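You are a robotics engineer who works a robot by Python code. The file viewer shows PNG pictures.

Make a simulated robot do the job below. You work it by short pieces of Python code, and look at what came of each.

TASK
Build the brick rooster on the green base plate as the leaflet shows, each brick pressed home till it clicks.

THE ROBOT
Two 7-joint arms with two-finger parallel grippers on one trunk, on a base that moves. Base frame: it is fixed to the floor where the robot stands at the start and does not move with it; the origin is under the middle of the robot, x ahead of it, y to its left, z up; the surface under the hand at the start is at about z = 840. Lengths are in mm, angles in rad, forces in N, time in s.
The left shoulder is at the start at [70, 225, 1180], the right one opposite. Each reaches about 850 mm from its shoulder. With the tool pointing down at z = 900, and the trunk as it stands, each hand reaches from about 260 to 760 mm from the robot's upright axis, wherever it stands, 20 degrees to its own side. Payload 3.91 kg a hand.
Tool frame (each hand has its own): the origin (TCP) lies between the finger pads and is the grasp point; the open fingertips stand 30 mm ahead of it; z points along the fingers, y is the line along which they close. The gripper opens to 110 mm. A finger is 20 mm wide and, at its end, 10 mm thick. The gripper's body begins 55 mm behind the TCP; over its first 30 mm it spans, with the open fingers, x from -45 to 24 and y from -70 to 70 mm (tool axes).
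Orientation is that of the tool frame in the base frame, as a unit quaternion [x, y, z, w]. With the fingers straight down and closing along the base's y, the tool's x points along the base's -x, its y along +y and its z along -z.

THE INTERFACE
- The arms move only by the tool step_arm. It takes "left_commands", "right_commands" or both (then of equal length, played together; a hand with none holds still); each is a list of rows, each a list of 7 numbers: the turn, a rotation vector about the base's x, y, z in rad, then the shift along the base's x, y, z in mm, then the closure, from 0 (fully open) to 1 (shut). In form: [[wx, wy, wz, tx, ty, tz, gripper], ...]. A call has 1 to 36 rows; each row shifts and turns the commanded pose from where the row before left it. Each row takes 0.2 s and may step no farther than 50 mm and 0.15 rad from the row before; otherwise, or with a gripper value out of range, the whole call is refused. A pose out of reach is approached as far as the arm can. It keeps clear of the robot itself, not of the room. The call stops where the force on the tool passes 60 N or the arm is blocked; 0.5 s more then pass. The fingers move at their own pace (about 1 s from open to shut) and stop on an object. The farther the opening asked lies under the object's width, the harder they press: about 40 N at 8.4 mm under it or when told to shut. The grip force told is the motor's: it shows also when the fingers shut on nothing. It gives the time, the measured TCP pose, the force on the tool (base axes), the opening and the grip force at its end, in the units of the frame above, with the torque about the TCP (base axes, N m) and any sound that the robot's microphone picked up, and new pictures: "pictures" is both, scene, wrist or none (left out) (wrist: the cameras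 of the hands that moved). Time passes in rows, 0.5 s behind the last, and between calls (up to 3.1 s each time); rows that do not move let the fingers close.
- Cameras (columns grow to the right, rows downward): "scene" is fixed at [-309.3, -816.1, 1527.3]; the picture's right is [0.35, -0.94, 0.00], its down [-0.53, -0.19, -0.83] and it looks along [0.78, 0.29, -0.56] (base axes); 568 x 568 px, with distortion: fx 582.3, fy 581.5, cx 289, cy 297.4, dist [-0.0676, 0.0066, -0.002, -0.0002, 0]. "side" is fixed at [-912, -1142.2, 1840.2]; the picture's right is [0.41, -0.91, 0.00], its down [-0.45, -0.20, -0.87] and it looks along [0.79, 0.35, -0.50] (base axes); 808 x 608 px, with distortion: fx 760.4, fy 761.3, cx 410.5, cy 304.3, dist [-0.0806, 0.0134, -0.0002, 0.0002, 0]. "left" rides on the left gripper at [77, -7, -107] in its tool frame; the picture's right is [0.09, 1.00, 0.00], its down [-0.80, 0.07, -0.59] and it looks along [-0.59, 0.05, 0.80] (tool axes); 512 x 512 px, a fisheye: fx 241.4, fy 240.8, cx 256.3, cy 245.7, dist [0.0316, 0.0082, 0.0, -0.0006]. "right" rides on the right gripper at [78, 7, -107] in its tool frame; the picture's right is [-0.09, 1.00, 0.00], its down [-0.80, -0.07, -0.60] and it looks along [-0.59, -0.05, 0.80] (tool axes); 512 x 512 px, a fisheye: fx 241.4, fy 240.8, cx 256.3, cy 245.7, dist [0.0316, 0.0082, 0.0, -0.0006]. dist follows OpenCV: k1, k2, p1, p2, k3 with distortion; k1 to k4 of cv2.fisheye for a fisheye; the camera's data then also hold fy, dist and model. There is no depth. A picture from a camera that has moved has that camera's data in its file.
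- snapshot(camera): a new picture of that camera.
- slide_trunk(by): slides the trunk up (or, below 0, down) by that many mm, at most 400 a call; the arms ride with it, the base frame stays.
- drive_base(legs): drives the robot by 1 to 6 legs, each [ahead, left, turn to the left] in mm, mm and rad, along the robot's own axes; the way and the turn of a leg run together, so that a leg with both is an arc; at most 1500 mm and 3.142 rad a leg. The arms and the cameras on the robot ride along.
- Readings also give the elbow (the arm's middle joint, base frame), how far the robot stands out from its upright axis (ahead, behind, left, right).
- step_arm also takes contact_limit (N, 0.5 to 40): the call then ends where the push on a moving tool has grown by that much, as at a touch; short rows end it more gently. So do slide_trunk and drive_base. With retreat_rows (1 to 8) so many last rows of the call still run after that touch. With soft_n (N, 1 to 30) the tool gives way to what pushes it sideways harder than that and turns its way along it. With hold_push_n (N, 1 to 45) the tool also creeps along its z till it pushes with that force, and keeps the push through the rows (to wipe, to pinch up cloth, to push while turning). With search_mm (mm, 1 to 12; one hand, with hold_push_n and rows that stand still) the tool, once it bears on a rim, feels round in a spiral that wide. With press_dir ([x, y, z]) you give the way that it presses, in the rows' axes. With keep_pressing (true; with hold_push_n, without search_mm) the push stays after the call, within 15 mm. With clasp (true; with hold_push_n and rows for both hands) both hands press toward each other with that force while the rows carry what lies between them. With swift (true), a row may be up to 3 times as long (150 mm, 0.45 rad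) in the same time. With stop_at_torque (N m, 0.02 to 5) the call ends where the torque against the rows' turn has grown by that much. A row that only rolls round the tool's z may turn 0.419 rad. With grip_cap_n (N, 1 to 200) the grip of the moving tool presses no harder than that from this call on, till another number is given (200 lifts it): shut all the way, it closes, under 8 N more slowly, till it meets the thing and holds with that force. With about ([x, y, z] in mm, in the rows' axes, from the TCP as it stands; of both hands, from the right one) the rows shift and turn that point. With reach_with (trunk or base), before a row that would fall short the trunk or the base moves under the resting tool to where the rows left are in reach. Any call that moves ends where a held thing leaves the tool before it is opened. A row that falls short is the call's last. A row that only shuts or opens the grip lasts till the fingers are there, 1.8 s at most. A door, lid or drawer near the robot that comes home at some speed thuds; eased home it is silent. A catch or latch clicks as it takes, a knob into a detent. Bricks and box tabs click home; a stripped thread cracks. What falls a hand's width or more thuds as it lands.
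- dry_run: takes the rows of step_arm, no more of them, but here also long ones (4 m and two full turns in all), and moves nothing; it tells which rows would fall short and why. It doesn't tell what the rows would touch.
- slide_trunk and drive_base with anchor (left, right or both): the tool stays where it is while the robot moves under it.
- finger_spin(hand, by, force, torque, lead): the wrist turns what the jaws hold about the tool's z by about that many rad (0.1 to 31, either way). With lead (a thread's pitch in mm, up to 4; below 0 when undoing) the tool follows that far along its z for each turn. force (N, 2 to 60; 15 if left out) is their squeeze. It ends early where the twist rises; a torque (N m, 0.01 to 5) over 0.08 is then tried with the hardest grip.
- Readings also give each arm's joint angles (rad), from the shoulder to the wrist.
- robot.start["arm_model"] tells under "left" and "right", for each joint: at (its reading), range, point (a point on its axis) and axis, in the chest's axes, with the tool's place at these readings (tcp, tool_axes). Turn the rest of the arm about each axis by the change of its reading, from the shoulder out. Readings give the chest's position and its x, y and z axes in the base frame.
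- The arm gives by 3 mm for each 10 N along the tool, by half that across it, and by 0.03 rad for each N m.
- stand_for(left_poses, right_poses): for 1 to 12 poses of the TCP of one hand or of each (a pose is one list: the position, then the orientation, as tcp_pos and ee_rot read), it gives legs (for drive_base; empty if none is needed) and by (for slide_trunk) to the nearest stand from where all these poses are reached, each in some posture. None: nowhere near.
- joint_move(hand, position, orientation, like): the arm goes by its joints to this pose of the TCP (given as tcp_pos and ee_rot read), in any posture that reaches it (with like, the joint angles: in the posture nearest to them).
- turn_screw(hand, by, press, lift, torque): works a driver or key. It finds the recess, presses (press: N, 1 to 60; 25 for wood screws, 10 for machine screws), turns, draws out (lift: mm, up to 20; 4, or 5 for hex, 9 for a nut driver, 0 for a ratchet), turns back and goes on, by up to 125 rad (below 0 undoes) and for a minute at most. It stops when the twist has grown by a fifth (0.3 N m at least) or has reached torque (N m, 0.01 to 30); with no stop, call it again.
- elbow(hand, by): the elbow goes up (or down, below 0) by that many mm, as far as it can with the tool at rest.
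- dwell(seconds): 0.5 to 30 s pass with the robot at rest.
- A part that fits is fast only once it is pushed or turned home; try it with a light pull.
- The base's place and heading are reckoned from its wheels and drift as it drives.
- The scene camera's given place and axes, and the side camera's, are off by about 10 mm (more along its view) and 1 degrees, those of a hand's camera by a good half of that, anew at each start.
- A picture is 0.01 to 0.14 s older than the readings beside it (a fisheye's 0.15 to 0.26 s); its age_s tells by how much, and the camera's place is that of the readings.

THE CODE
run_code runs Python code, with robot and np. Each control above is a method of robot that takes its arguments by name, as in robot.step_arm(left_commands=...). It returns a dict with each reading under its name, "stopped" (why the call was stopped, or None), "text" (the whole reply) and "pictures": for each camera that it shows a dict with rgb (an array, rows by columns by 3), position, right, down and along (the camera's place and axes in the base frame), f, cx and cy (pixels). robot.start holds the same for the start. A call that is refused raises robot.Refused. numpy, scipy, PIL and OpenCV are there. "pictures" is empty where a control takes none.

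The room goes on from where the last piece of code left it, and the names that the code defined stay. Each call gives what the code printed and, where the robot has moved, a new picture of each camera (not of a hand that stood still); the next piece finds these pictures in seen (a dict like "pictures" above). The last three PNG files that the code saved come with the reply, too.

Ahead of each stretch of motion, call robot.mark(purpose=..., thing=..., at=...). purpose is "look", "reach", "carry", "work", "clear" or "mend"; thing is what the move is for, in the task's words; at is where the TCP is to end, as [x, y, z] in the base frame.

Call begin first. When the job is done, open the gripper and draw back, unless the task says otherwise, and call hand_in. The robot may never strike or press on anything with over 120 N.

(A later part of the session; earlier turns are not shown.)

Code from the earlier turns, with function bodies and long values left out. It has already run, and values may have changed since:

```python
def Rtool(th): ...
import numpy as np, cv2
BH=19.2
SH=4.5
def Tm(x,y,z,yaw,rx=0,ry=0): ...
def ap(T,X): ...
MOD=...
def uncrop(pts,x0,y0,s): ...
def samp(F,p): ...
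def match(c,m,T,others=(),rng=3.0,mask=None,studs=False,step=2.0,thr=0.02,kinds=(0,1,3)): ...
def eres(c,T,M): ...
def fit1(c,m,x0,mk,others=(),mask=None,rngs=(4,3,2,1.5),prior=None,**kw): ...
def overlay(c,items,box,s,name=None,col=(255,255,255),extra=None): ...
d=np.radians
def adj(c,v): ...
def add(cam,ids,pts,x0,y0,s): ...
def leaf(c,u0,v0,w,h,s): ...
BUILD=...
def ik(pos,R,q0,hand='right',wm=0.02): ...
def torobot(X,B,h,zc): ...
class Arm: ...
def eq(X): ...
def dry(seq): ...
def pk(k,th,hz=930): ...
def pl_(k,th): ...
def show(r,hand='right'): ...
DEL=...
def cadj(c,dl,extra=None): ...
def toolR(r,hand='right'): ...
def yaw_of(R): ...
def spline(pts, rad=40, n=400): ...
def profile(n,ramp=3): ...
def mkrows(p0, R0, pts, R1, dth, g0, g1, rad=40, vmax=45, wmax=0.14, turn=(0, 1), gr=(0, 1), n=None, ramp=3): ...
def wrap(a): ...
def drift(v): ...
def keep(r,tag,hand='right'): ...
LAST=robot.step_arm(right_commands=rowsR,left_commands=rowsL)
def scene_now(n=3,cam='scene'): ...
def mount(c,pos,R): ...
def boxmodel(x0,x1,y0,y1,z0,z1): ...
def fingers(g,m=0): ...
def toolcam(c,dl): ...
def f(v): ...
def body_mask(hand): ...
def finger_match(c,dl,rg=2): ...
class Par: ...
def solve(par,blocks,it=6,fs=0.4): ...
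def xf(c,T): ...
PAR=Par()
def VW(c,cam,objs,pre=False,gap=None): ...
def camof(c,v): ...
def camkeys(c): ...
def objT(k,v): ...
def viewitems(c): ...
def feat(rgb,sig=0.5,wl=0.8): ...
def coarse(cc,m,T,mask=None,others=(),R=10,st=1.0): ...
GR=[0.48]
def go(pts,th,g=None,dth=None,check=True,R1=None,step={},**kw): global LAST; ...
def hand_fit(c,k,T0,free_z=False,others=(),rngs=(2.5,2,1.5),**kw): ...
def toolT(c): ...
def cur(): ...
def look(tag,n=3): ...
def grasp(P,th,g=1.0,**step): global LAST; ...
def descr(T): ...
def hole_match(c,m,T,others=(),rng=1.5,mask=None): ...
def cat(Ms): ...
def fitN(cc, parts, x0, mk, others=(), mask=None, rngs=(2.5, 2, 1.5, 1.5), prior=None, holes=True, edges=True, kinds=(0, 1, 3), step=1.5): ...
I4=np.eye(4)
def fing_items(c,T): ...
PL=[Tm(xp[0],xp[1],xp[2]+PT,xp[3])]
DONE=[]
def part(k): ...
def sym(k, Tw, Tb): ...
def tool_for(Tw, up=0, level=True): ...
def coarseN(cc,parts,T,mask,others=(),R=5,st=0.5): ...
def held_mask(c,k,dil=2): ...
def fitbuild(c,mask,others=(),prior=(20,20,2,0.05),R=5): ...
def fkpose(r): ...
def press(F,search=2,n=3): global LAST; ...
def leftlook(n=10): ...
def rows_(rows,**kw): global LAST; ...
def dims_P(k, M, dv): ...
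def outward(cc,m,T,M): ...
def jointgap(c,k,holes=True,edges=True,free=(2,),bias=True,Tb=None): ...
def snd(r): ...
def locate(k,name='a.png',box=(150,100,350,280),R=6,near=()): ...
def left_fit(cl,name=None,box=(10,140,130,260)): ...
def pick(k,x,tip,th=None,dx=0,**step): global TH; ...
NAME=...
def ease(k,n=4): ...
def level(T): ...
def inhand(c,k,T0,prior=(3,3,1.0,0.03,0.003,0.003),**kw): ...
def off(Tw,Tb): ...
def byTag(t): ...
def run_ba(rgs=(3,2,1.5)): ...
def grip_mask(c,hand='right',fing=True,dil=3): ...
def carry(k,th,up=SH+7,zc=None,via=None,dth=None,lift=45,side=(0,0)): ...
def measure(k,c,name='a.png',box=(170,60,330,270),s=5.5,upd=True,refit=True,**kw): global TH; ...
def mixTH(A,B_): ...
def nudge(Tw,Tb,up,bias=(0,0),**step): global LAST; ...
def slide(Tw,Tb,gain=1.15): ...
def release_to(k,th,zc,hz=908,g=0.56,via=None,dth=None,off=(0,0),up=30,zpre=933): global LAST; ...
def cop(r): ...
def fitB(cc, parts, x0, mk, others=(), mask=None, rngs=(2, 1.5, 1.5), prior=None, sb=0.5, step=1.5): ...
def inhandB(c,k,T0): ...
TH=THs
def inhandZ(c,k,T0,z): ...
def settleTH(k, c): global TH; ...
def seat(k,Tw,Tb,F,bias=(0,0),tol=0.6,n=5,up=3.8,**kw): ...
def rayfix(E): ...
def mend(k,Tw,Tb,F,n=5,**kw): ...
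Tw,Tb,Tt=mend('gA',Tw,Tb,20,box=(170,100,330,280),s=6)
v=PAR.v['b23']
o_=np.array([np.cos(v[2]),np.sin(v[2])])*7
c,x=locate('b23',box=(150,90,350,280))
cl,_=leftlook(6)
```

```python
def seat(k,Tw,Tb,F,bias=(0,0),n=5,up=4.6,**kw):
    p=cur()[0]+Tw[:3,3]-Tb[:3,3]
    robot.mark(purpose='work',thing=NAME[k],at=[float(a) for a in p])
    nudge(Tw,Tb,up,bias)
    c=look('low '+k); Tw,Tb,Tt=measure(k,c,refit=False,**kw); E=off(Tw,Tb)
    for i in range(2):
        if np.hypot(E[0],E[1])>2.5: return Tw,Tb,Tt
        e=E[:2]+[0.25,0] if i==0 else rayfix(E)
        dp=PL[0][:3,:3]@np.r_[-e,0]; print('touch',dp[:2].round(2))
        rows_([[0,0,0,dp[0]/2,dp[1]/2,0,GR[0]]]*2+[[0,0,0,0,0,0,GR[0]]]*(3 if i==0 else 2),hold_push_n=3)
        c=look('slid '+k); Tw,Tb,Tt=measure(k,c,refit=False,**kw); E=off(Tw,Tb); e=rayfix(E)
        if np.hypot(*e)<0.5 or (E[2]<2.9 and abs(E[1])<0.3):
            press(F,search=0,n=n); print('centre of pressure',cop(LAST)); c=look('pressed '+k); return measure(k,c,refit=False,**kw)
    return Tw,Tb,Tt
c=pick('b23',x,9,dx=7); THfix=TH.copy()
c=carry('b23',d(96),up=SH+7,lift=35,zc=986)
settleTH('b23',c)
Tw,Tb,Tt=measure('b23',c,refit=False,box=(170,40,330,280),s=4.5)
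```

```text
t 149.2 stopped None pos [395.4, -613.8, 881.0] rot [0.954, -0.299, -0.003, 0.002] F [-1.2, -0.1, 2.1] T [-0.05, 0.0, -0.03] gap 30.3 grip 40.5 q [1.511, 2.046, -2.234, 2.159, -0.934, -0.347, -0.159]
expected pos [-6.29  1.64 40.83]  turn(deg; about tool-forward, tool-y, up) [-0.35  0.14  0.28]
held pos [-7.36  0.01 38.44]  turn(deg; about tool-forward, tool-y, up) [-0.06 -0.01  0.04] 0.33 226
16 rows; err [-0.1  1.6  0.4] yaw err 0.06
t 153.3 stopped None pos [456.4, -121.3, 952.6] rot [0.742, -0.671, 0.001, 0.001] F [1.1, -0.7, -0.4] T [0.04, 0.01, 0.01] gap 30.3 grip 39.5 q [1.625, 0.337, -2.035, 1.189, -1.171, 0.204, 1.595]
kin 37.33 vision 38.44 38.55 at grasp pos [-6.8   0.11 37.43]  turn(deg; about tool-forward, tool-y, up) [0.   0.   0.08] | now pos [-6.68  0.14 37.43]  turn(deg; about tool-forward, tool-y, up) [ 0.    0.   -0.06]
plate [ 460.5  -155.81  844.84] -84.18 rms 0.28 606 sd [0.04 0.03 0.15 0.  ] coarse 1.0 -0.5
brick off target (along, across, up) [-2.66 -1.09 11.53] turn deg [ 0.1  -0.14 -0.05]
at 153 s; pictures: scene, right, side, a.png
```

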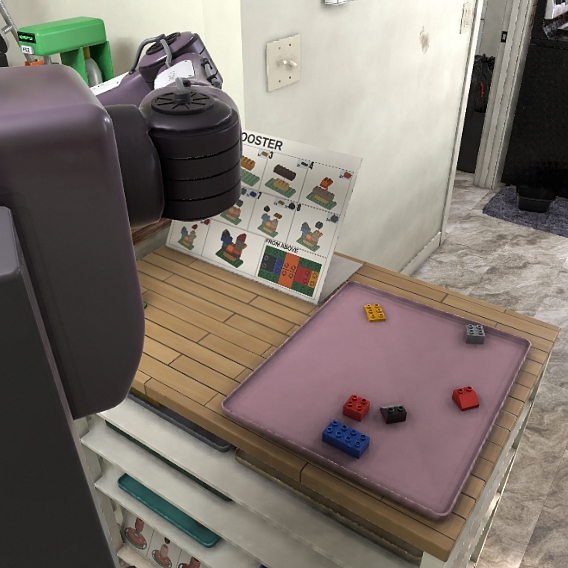

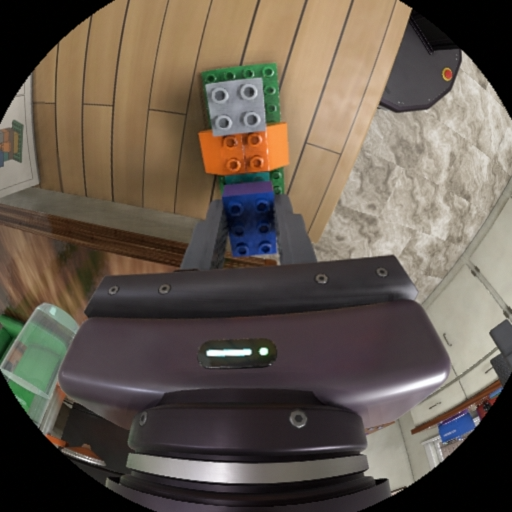

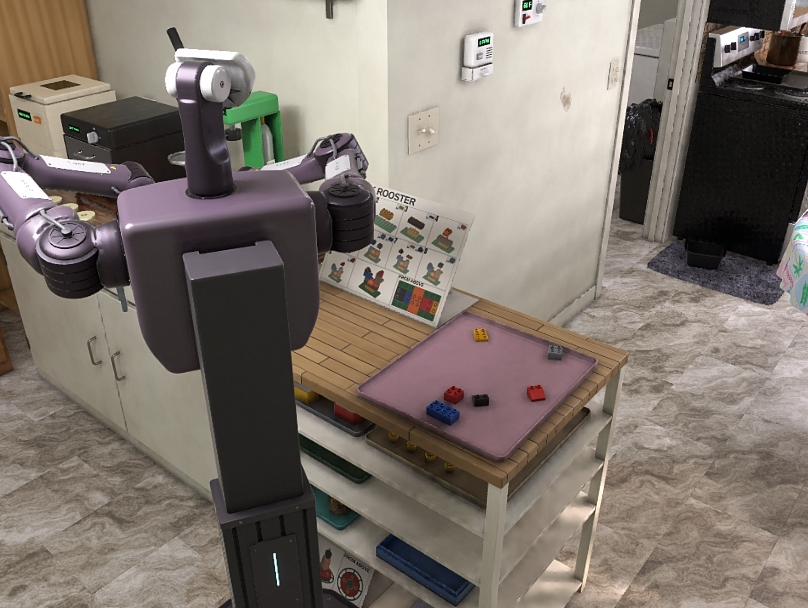

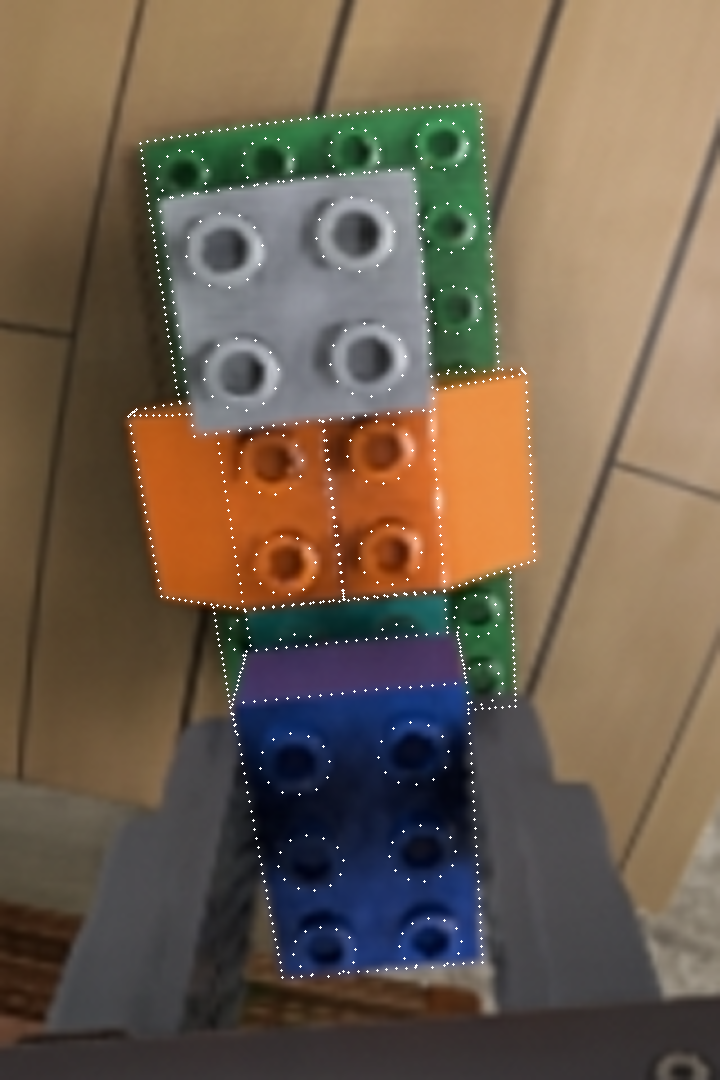

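```python
Tw,Tb,Tt=seat('b23',Tw,Tb,20,bias=(-0.2,-0.1),box=(170,40,330,280),s=4.5)
```

```text
nudge [ 1.24 -2.35 -6.93] [0.   0.   0.05]
t 154.4 stopped None pos [459.3, -123.8, 943.8] rot [0.742, -0.671, 0.001, 0.0] F [-0.2, 0.0, -1.1] T [0.01, -0.02, 0.03] gap 30.3 grip 40.0 q [1.613, 0.344, -2.039, 1.189, -1.159, 0.194, 1.59]
plate [ 460.24 -156.46  846.07] -84.17 rms 0.28 569 sd [0.04 0.04 0.16 0.  ] coarse 0.0 -0.5
brick off target (along, across, up) [1.35 1.45 4.57] turn deg [ 0.22 -0.11 -0.1 ]
touch [-1.61  1.44]
t 155.5 stopped None pos [457.6, -124.3, 942.9] rot [0.742, -0.671, 0.001, 0.0] F [-0.5, -2.0, 3.3] T [-0.04, 0.0, 0.0] gap 30.3 grip 40.2 q [1.609, 0.339, -2.039, 1.182, -1.159, 0.194, 1.59]
   >> right_mean force: [0.19, -1.24, 3.62]
plate [ 459.58 -154.9   845.01] -84.22 rms 0.29 545 sd [0.04 0.03 0.15 0.  ] coarse -0.5 1.5
brick off target (along, across, up) [1.   0.08 3.72] turn deg [ 0.18 -0.11 -0.16]
touch [-0.2   1.13]
t 156.5 stopped None pos [456.7, -123.1, 943.6] rot [0.742, -0.671, 0.001, 0.001] F [0.5, -0.1, 2.1] T [-0.02, -0.01, -0.04] gap 30.3 grip 40.1 q [1.607, 0.333, -2.037, 1.175, -1.161, 0.197, 1.59]
   >> right_mean force: [0.27, -0.61, 2.56]
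plate [ 459.78 -154.85  845.  ] -84.38 rms 0.28 542 sd [0.04 0.04 0.15 0.  ] coarse 0.0 0.0
brick off target (along, across, up) [-0.25 -0.16  2.98] turn deg [ 0.08 -0.27  0.15]
t 157.7 stopped None pos [456.9, -121.7, 940.7] rot [0.741, -0.672, 0.0, 0.001] F [-0.3, -3.4, 20.0] T [-0.12, 0.18, 0.04] gap 30.3 grip 40.0 q [1.595, 0.323, -2.039, 1.148, -1.154, 0.202, 1.578]
   >> right_mean force: [0.3, -2.57, 14.18]
   >> heard: click
centre of pressure [ 5.5 -8.2]
plate [ 458.13 -153.74  844.75] -84.53 rms 0.28 552 sd [0.04 0.03 0.14 0.  ] coarse -1.5 1.0
brick off target (along, across, up) [-0.24 -0.32 -0.18] turn deg [-0.02 -0.06  0.23]
at 158 s; pictures: scene, right, side, a.png
```

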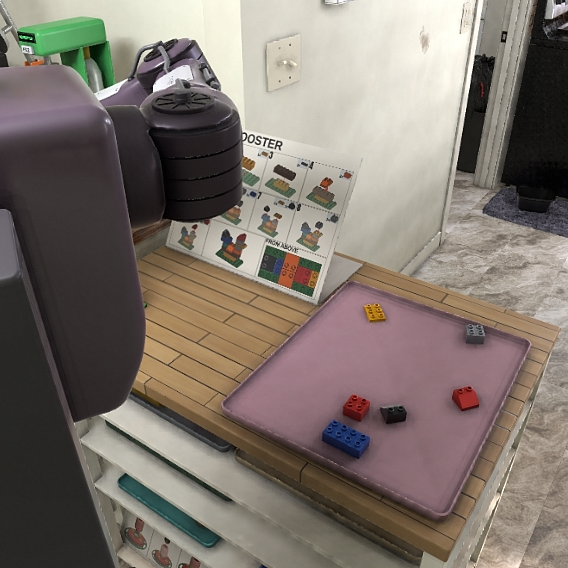

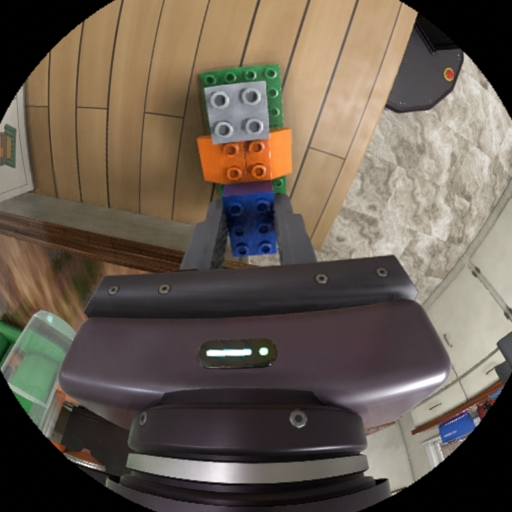

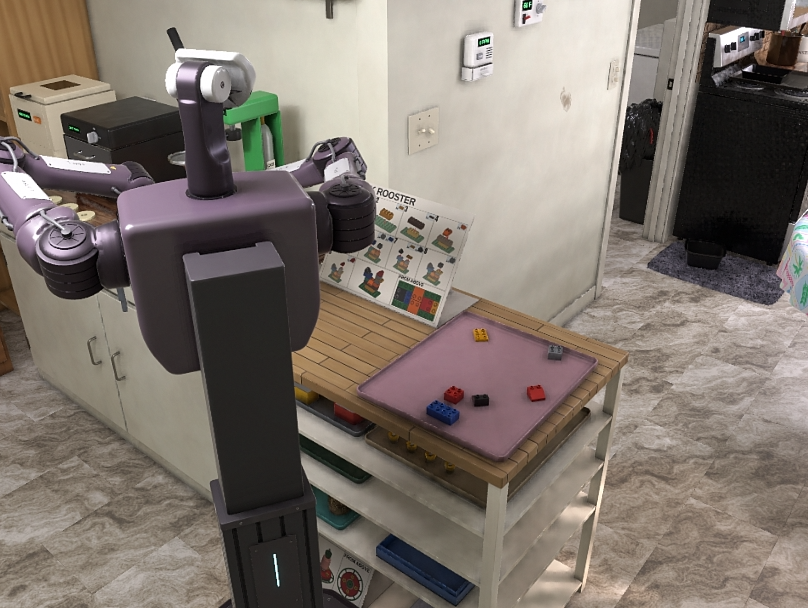

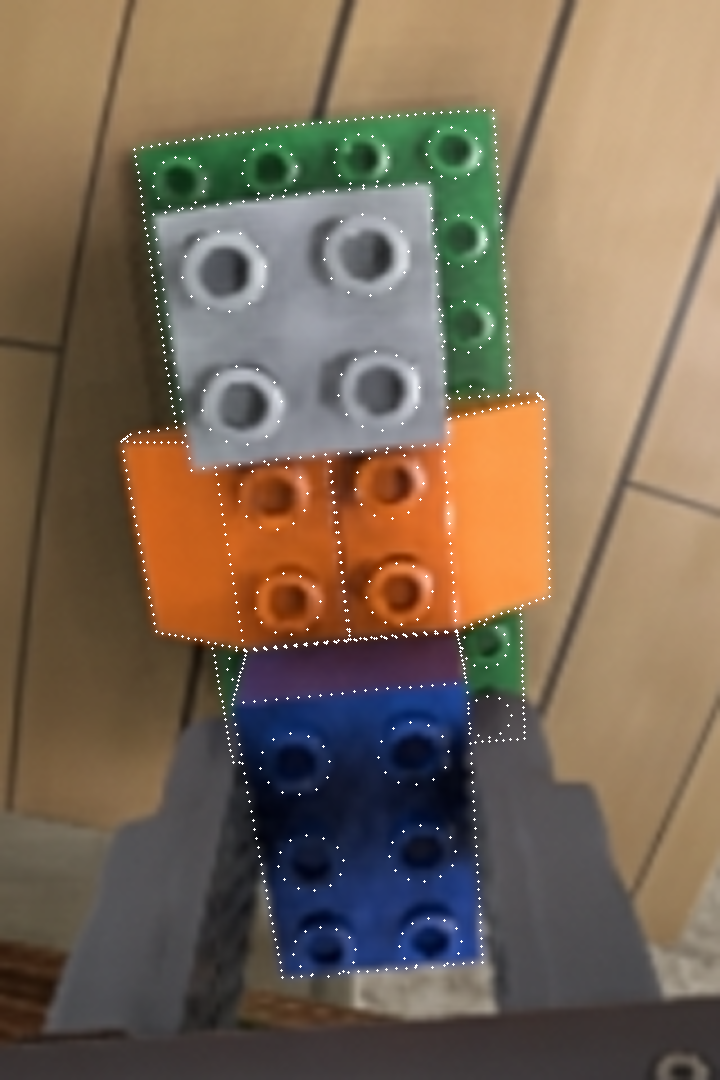

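```python
import inspect
BUILD['gB']=(32,0,4*BH+4.8,0); BUILD['rs']=(32,0,5*BH+4.8,180)
DONE.append('b23'); ease('b23',3)
k='yp'; v=PAR.v[k]; th=v[2]
robot.mark(purpose='reach',thing=NAME[k],at=[float(v[0]+7.5),float(v[1]+4),876.0])
release_to(k,th,985,g=0.56,off=(7.5,4.5),up=26)
c,x=locate(k,box=(150,90,350,280))
```

```text
t 158.6 stopped None pos [456.6, -121.6, 940.9] rot [0.741, -0.671, 0.001, -0.002] F [-0.5, -0.1, 0.6] T [0.08, 0.04, 0.01] gap 30.3 grip 39.4 q [1.599, 0.335, -2.033, 1.175, -1.157, 0.188, 1.587]
   >> right_mean force: [0.01, -1.2, 7.17]
18 rows; err [-0.2  0.8 -1.3]
t 163.7 stopped None pos [632.5, -645.7, 906.7] rot [-0.249, 0.968, -0.001, -0.002] F [0.4, 0.0, 0.6] T [0.0, -0.03, 0.0] gap 48.1 grip 0.0 q [1.538, 1.592, -2.049, 1.319, -1.072, 0.119, 1.641]
yp [ 626.34 -648.73  844.93] 28.6 rms 0.28 218 sd [0.16 0.08 0.38 0.  ] vs expected [ 1.2  2.2 -0.1] tool [ 633.3 -645.   907.2]
at 164 s; pictures: scene, right, side, a.png
```

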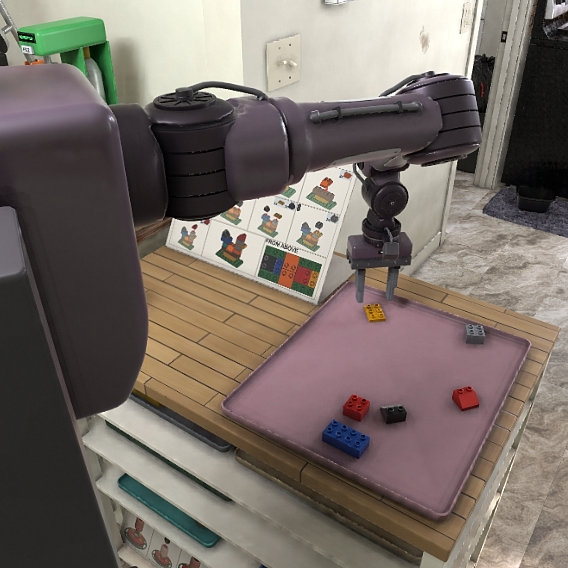

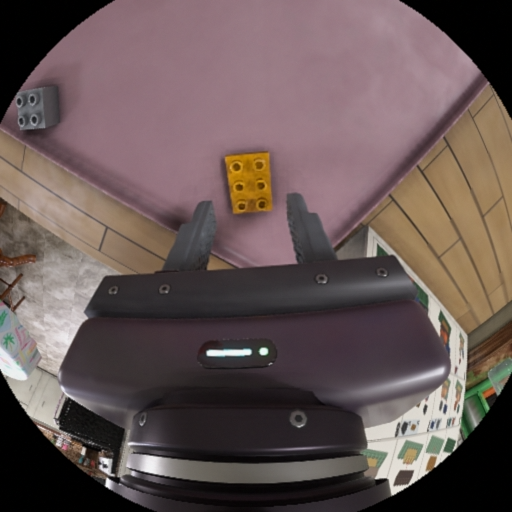

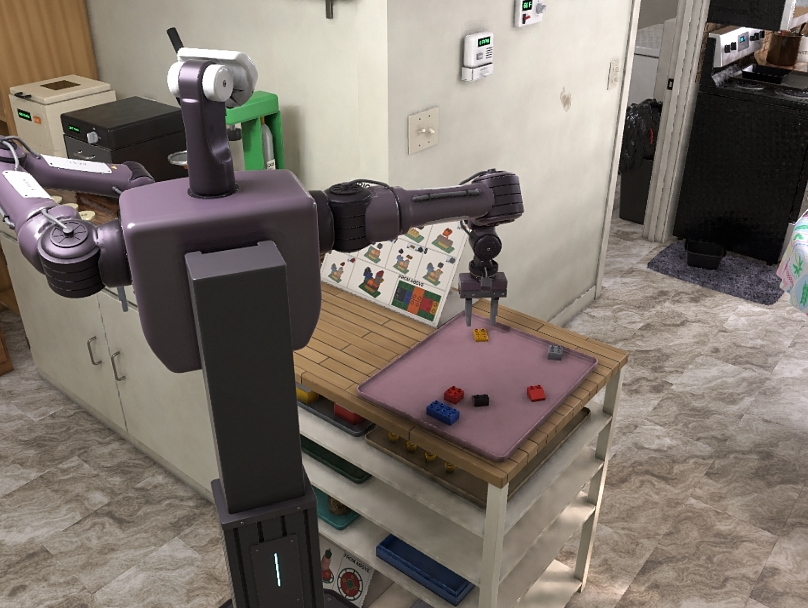

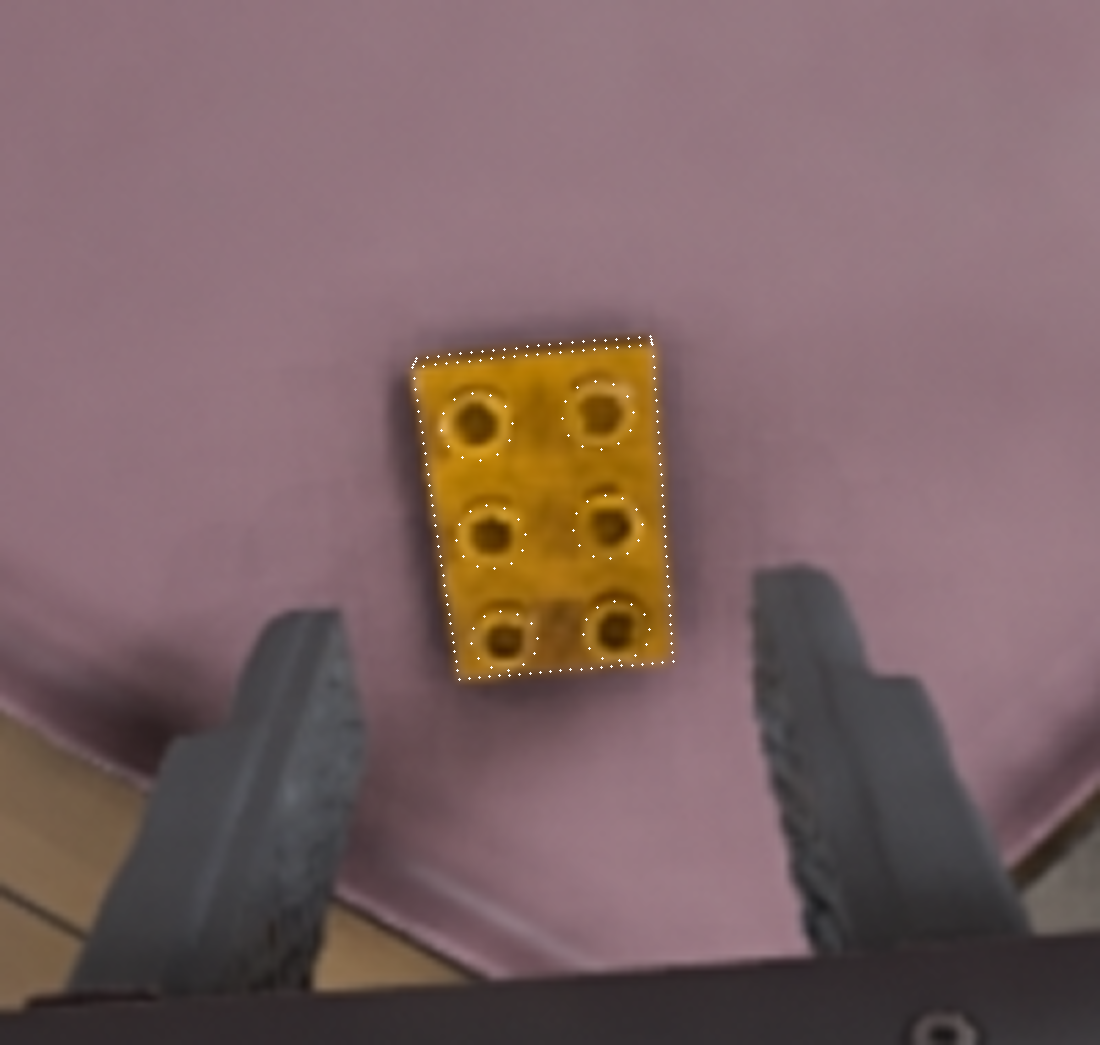

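```python
XYP=x.copy(); TB=Tm(*x); P_=ap(TB,[7.5,0,0]); th=x[3]
robot.mark(purpose='reach',thing=NAME[k],at=[float(P_[0]),float(P_[1]),876.0])
p0,R0=cur()
rows=mkrows(p0,R0,[[P_[0],P_[1],893],[P_[0],P_[1],879.5]],Rtool(th),wrap(th-yaw_of(R0)),GR[0],GR[0],rad=8,vmax=6,turn=(0,0.6),ramp=1)
rows+=[[0,0,0,0,0,-0.9,GR[0]]]*8
print(len(rows),P_)
rows_(rows,contact_limit=2.5)
print(LAST['text'])
c=look('touch yp'); print(toolT(c)[:3,3])
cc=cadj(c,DEL['right']); overlay(cc,[(MOD[k],Tm(*x))],(150,90,350,280),5.5,'a.png')
```

```text
14 [ 632.925 -645.14   844.933]
t 166.9 stopped stopped in row 13 (right hand): the force on the tool changed by as much as was asked; the commanded pose now lies on the row's line, as far along as the tool got pos [631.1, -645.1, 875.9] rot [-0.245, 0.97, 0.0, 0.001] F [-1.6, -0.3, 0.8] T [0.01, 0.04, 0.02] gap 48.4 grip 0.3 q [1.454, 1.532, -2.098, 1.281, -0.939, 0.166, 1.693]
   >> stopped in row 13 (right hand): the force on the tool changed by as much as was asked; the commanded pose now lies on the row's line, as far along as the tool got
t: 166.9
left_tcp_pos: [199.1, -20.4, 1029.8]
left_ee_rot: [-0.396, 0.918, 0.001, -0.002]
left_ft_force: [0.0, 0.0, 0.6]
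left_ft_torque: [-0.01, 0.0, -0.01]
left_finger_gap: 109.9
left_grasp_force: 0.0
left_joint angles: [1.929, 0.471, -2.107, 1.778, -1.148, 0.236, 2.843]
left_elbow: [-68.0, 36.6, 1403.4]
right_tcp_pos: [631.1, -645.1, 875.9]
right_ee_rot: [-0.245, 0.97, 0.0, 0.001]
right_ft_force: [-1.6, -0.3, 0.8]
right_ft_torque: [0.01, 0.04, 0.02]
right_finger_gap: 48.4
right_grasp_force: 0.3
right_joint angles: [1.454, 1.532, -2.098, 1.281, -0.939, 0.166, 1.693]
right_elbow: [402.6, -733.3, 1303.3]
right joints allow a turn about the tool's z of: [1.222, -4.712]
trunk travel left (down, up): [-812.0, 128.0]
robot x, y, heading: [-41.3, -445.3, 0.816]
stands out: [520.0, 265.0, 418.0, 691.0]
chest position: [-38.6, -439.8, 1316.6]
chest axes: [[0.6875, 0.7262, -0.0034], [-0.7262, 0.6875, 0.0019], [0.0037, 0.0012, 1.0]]
stopped in row 13 (right hand): the force on the tool changed by as much as was asked; the commanded pose now lies on the row's line, as far along as the tool got
[ 631.462 -644.258  876.574]
at 167 s; pictures: scene, right, side, a.png
```

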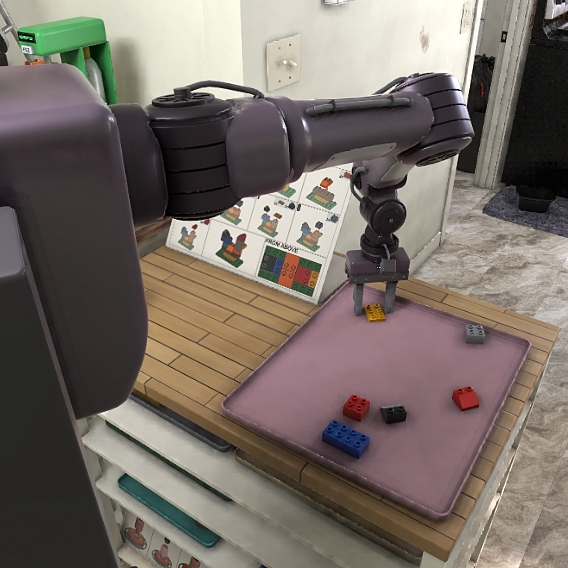

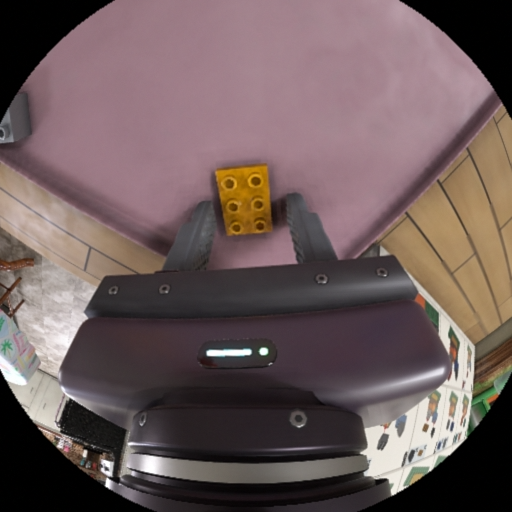

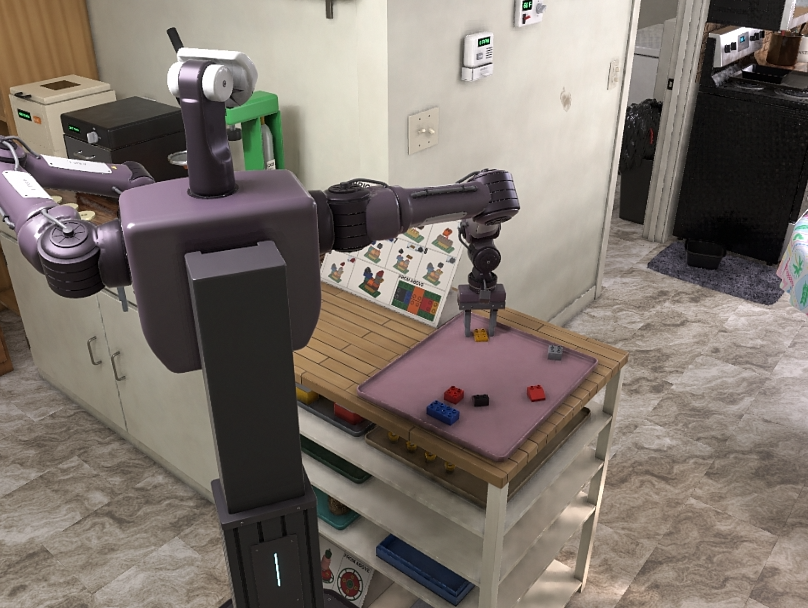

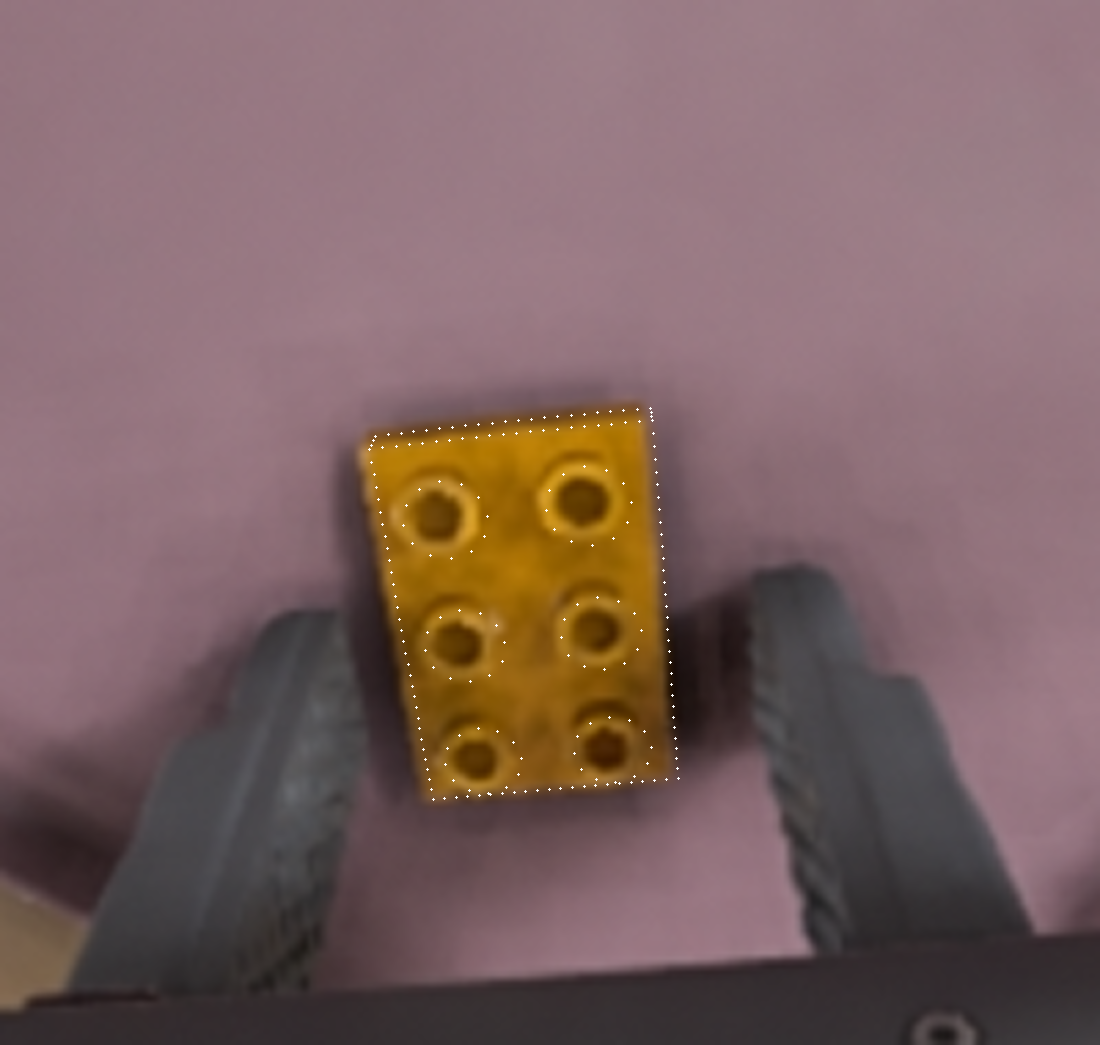

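```python
mask=grip_mask(c)
x2,r,n,sd,M=fitN(cc,[(MOD[k],I4)],x,lambda v:Tm(*v),(),mask,rngs=(3,2,1.5,1.5),prior=(20,20,2,0.5))
print(x2[:3].round(2),np.degrees(x2[3]).round(2),r,n,sd.round(2))
T0=np.linalg.inv(toolT(c))@Tm(*x2); print(descr(T0))
tc=toolcam(c,DEL['right'])
overlay(tc,[(MOD[k],T0)]+fing_items(c,I4),(150,130,350,280),5.5,'a.png')
```

```text
[ 625.9  -649.87  846.24] 28.67 0.26 219 [0.15 0.07 0.3  0.  ]
pos [ 7.6  -2.26 30.33]  turn(deg; about tool-forward, tool-y, up) [0.05 0.05 0.19]
at 167 s; pictures: a.png
```

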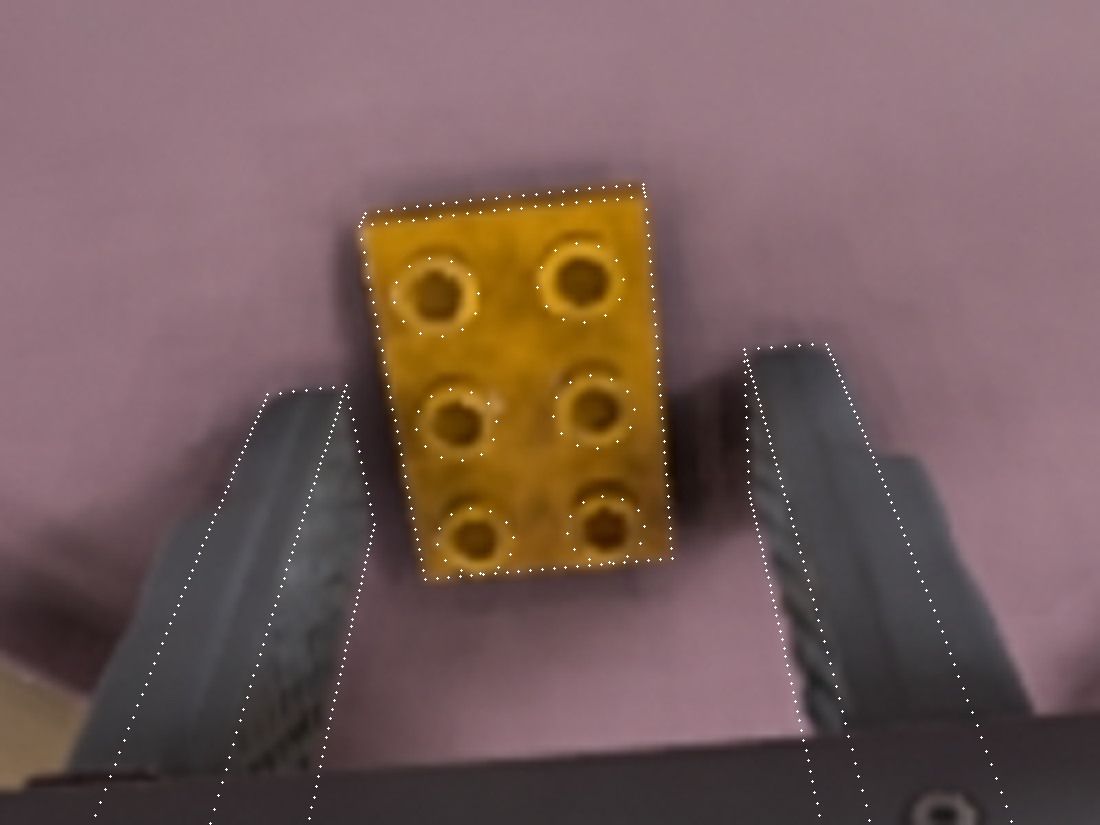

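```python
Rt=toolT(c)[:3,:3]; dp=Rt@[0,-2.2,0]
rows_([[0,0,0,dp[0]*0.4,dp[1]*0.4,0.9,GR[0]],[0,0,0,dp[0]*0.6,dp[1]*0.6,0.1,GR[0]],[0,0,0,0,0,0,1.0]])
c=look('held '+k); T1=level(T0).copy(); T1[1,3]=0; T1[2,3]=31.2
TH,r,n=inhand(c,k,T1); print('held',descr(TH),r,n, toolT(c)[:3,3]); THfix=TH.copy()
tc=toolcam(c,DEL['right'])
overlay(tc,[(MOD[k],TH)]+fing_items(c,I4),(150,130,350,280),5.5,'a.png')
```

```text
t 169.0 stopped None pos [632.6, -647.5, 876.6] rot [-0.245, 0.97, 0.0, -0.001] F [0.2, 0.2, 1.1] T [0.0, -0.02, 0.02] gap 30.7 grip 39.6 q [1.45, 1.531, -2.096, 1.271, -0.944, 0.176, 1.686]
held pos [ 7.42 -0.05 31.09]  turn(deg; about tool-forward, tool-y, up) [-0.06 -0.42  0.13] 0.3 216 [ 631.599 -647.63   875.781]
at 169 s; pictures: scene, right, side, a.png
```

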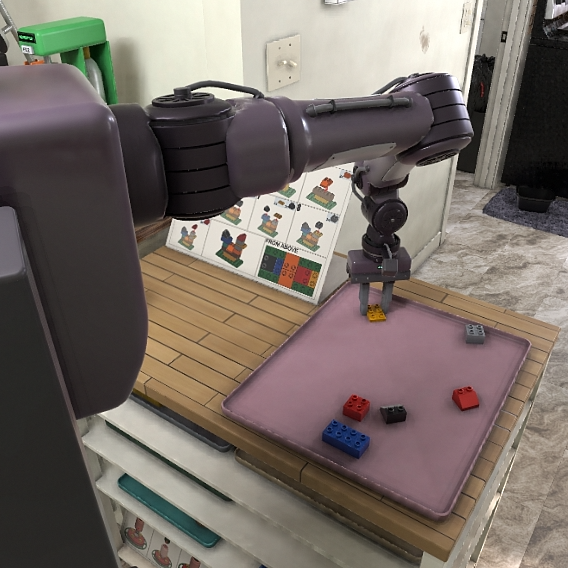

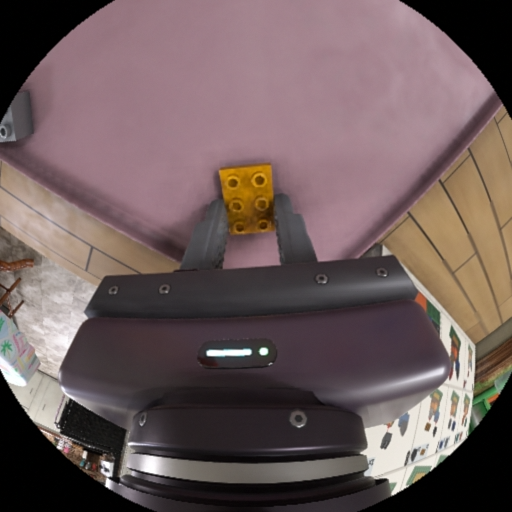

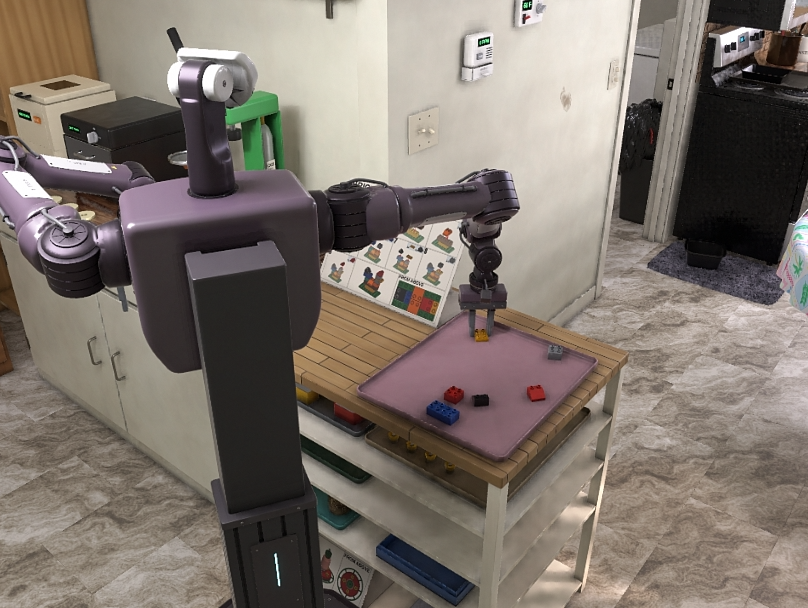

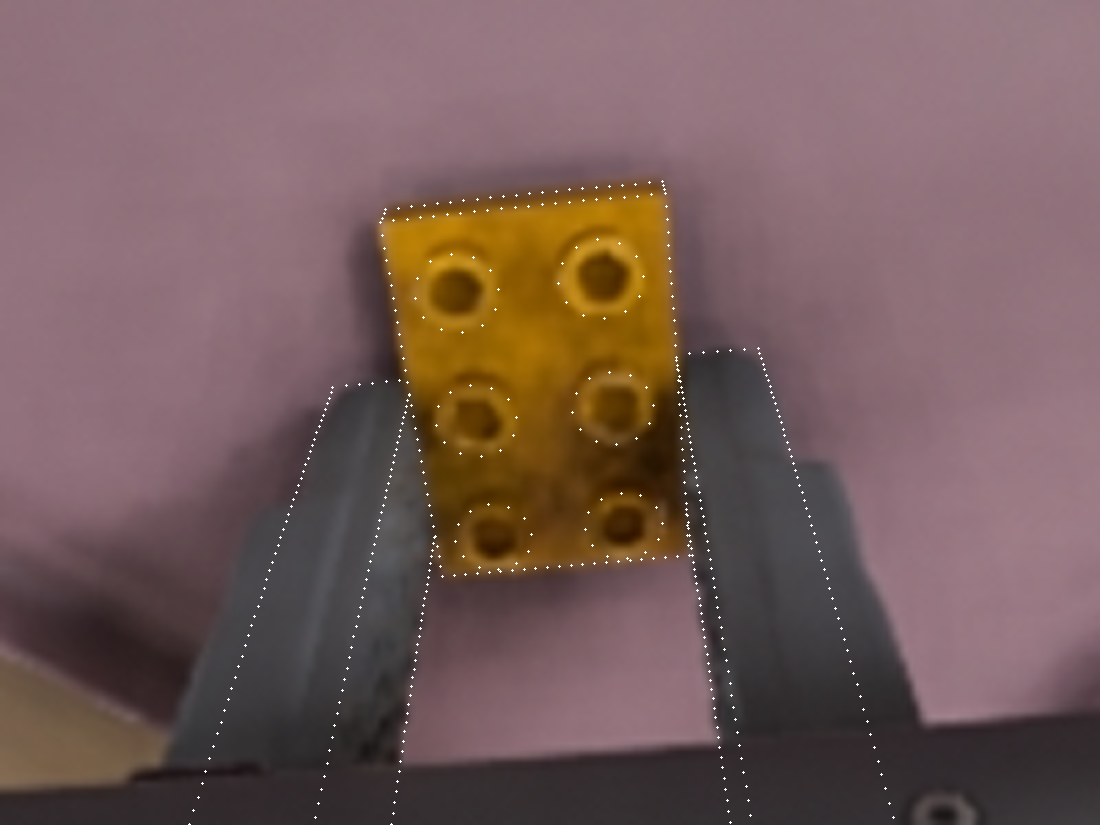

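```python
c=carry(k,d(96),up=SH+7,lift=35,zc=988)
Tv,r,n=inhand(c,k,THfix); print('now',descr(Tv),r,n)
ch=byTag('held '+k); z=30.9
TH=mixTH(inhandZ(ch,k,THfix,z),inhandZ(c,k,THfix,z)); print(descr(TH))
Tw,Tb,Tt=measure(k,c,refit=False,box=(170,110,330,290),s=6)
```

```text
16 rows; err [1.8 0.7 1.6] yaw err 0.01
t 172.4 stopped None pos [463.0, -185.5, 965.7] rot [0.739, -0.673, -0.002, -0.001] F [0.1, 0.0, -0.3] T [0.02, 0.02, -0.02] gap 30.6 grip 39.8 q [1.672, 0.574, -2.012, 1.47, -1.189, 0.12, 1.621]
now pos [ 7.99 -0.03 29.67]  turn(deg; about tool-forward, tool-y, up) [-0.04 -1.04 -0.42] 0.32 201
pos [ 7.56 -0.02 30.9 ]  turn(deg; about tool-forward, tool-y, up) [0.   0.   0.03]
plate [ 461.04 -155.28  841.11] -84.21 rms 0.26 400 sd [0.07 0.1  0.27 0.  ] coarse 3.0 -3.5
brick off target (along, across, up) [-3.14 -0.71 17.12] turn deg [-0.06  0.19 -0.44]
at 172 s; pictures: scene, right, side, a.png
```

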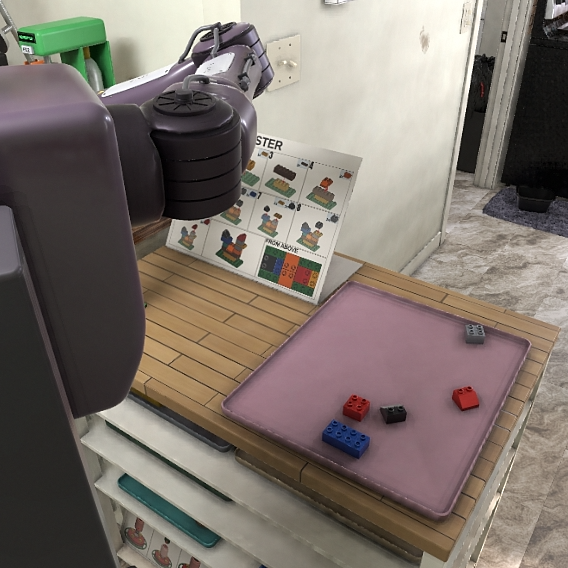

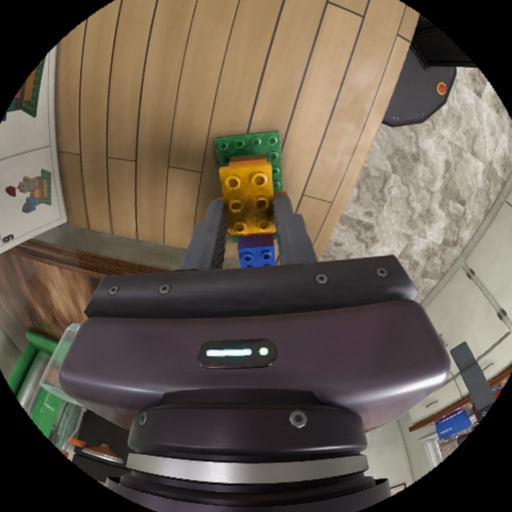

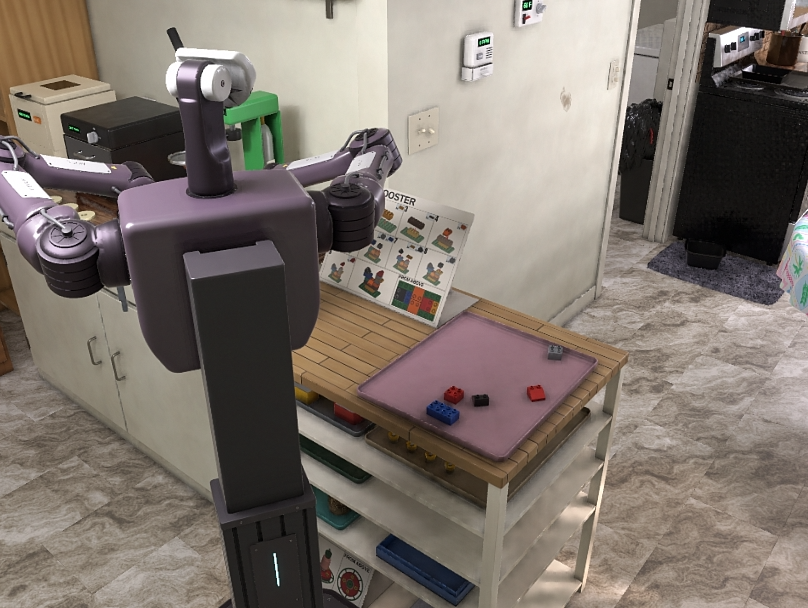

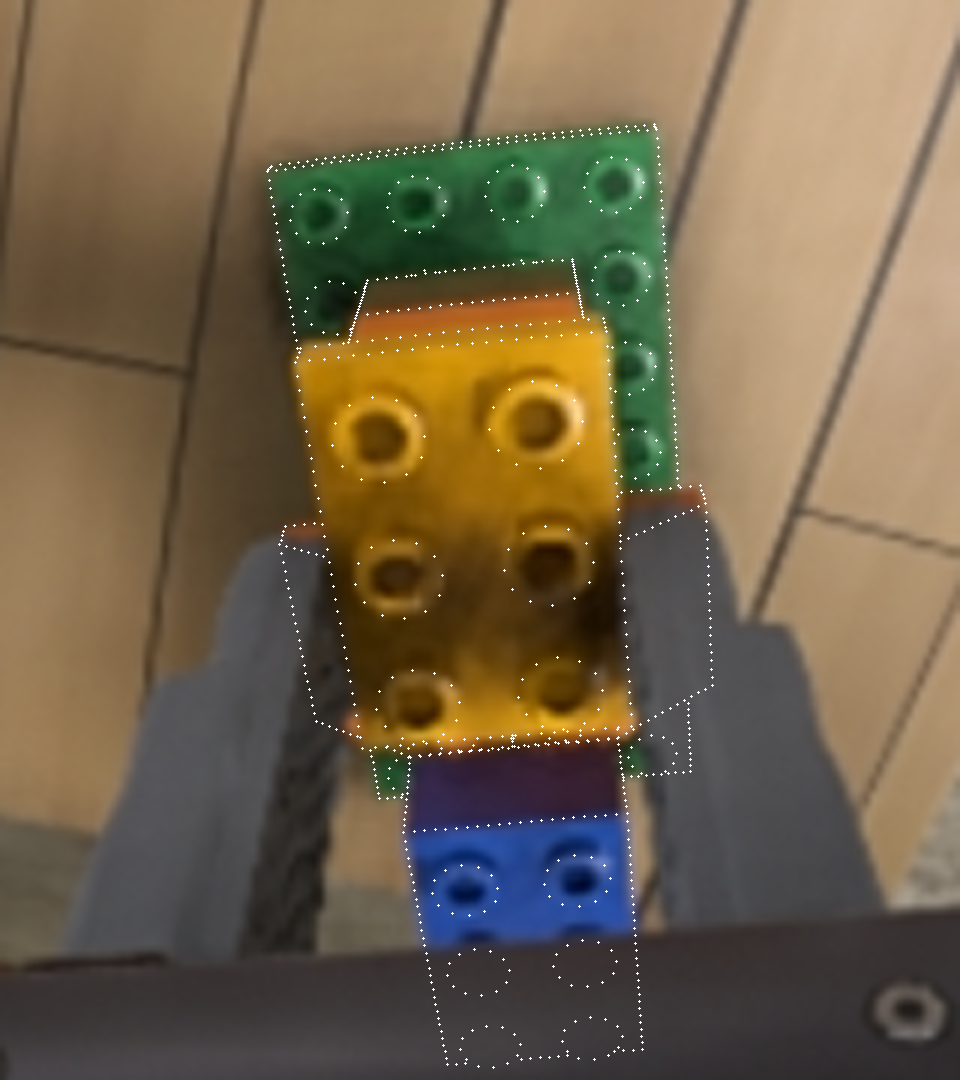

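```python
print(toolT(c)[:3,3], c['tcp'])
cl,rl=leftlook(10); ccl,Tl=left_fit(cl,'b.png',box=(10,120,130,240))
```

```text
[ 463.375 -184.592  965.953] [ 463.  -185.5  965.7]
left view: plate [ 466.8 -159.2] -84.27 0.34 1029
at 172 s; pictures: b.png
```

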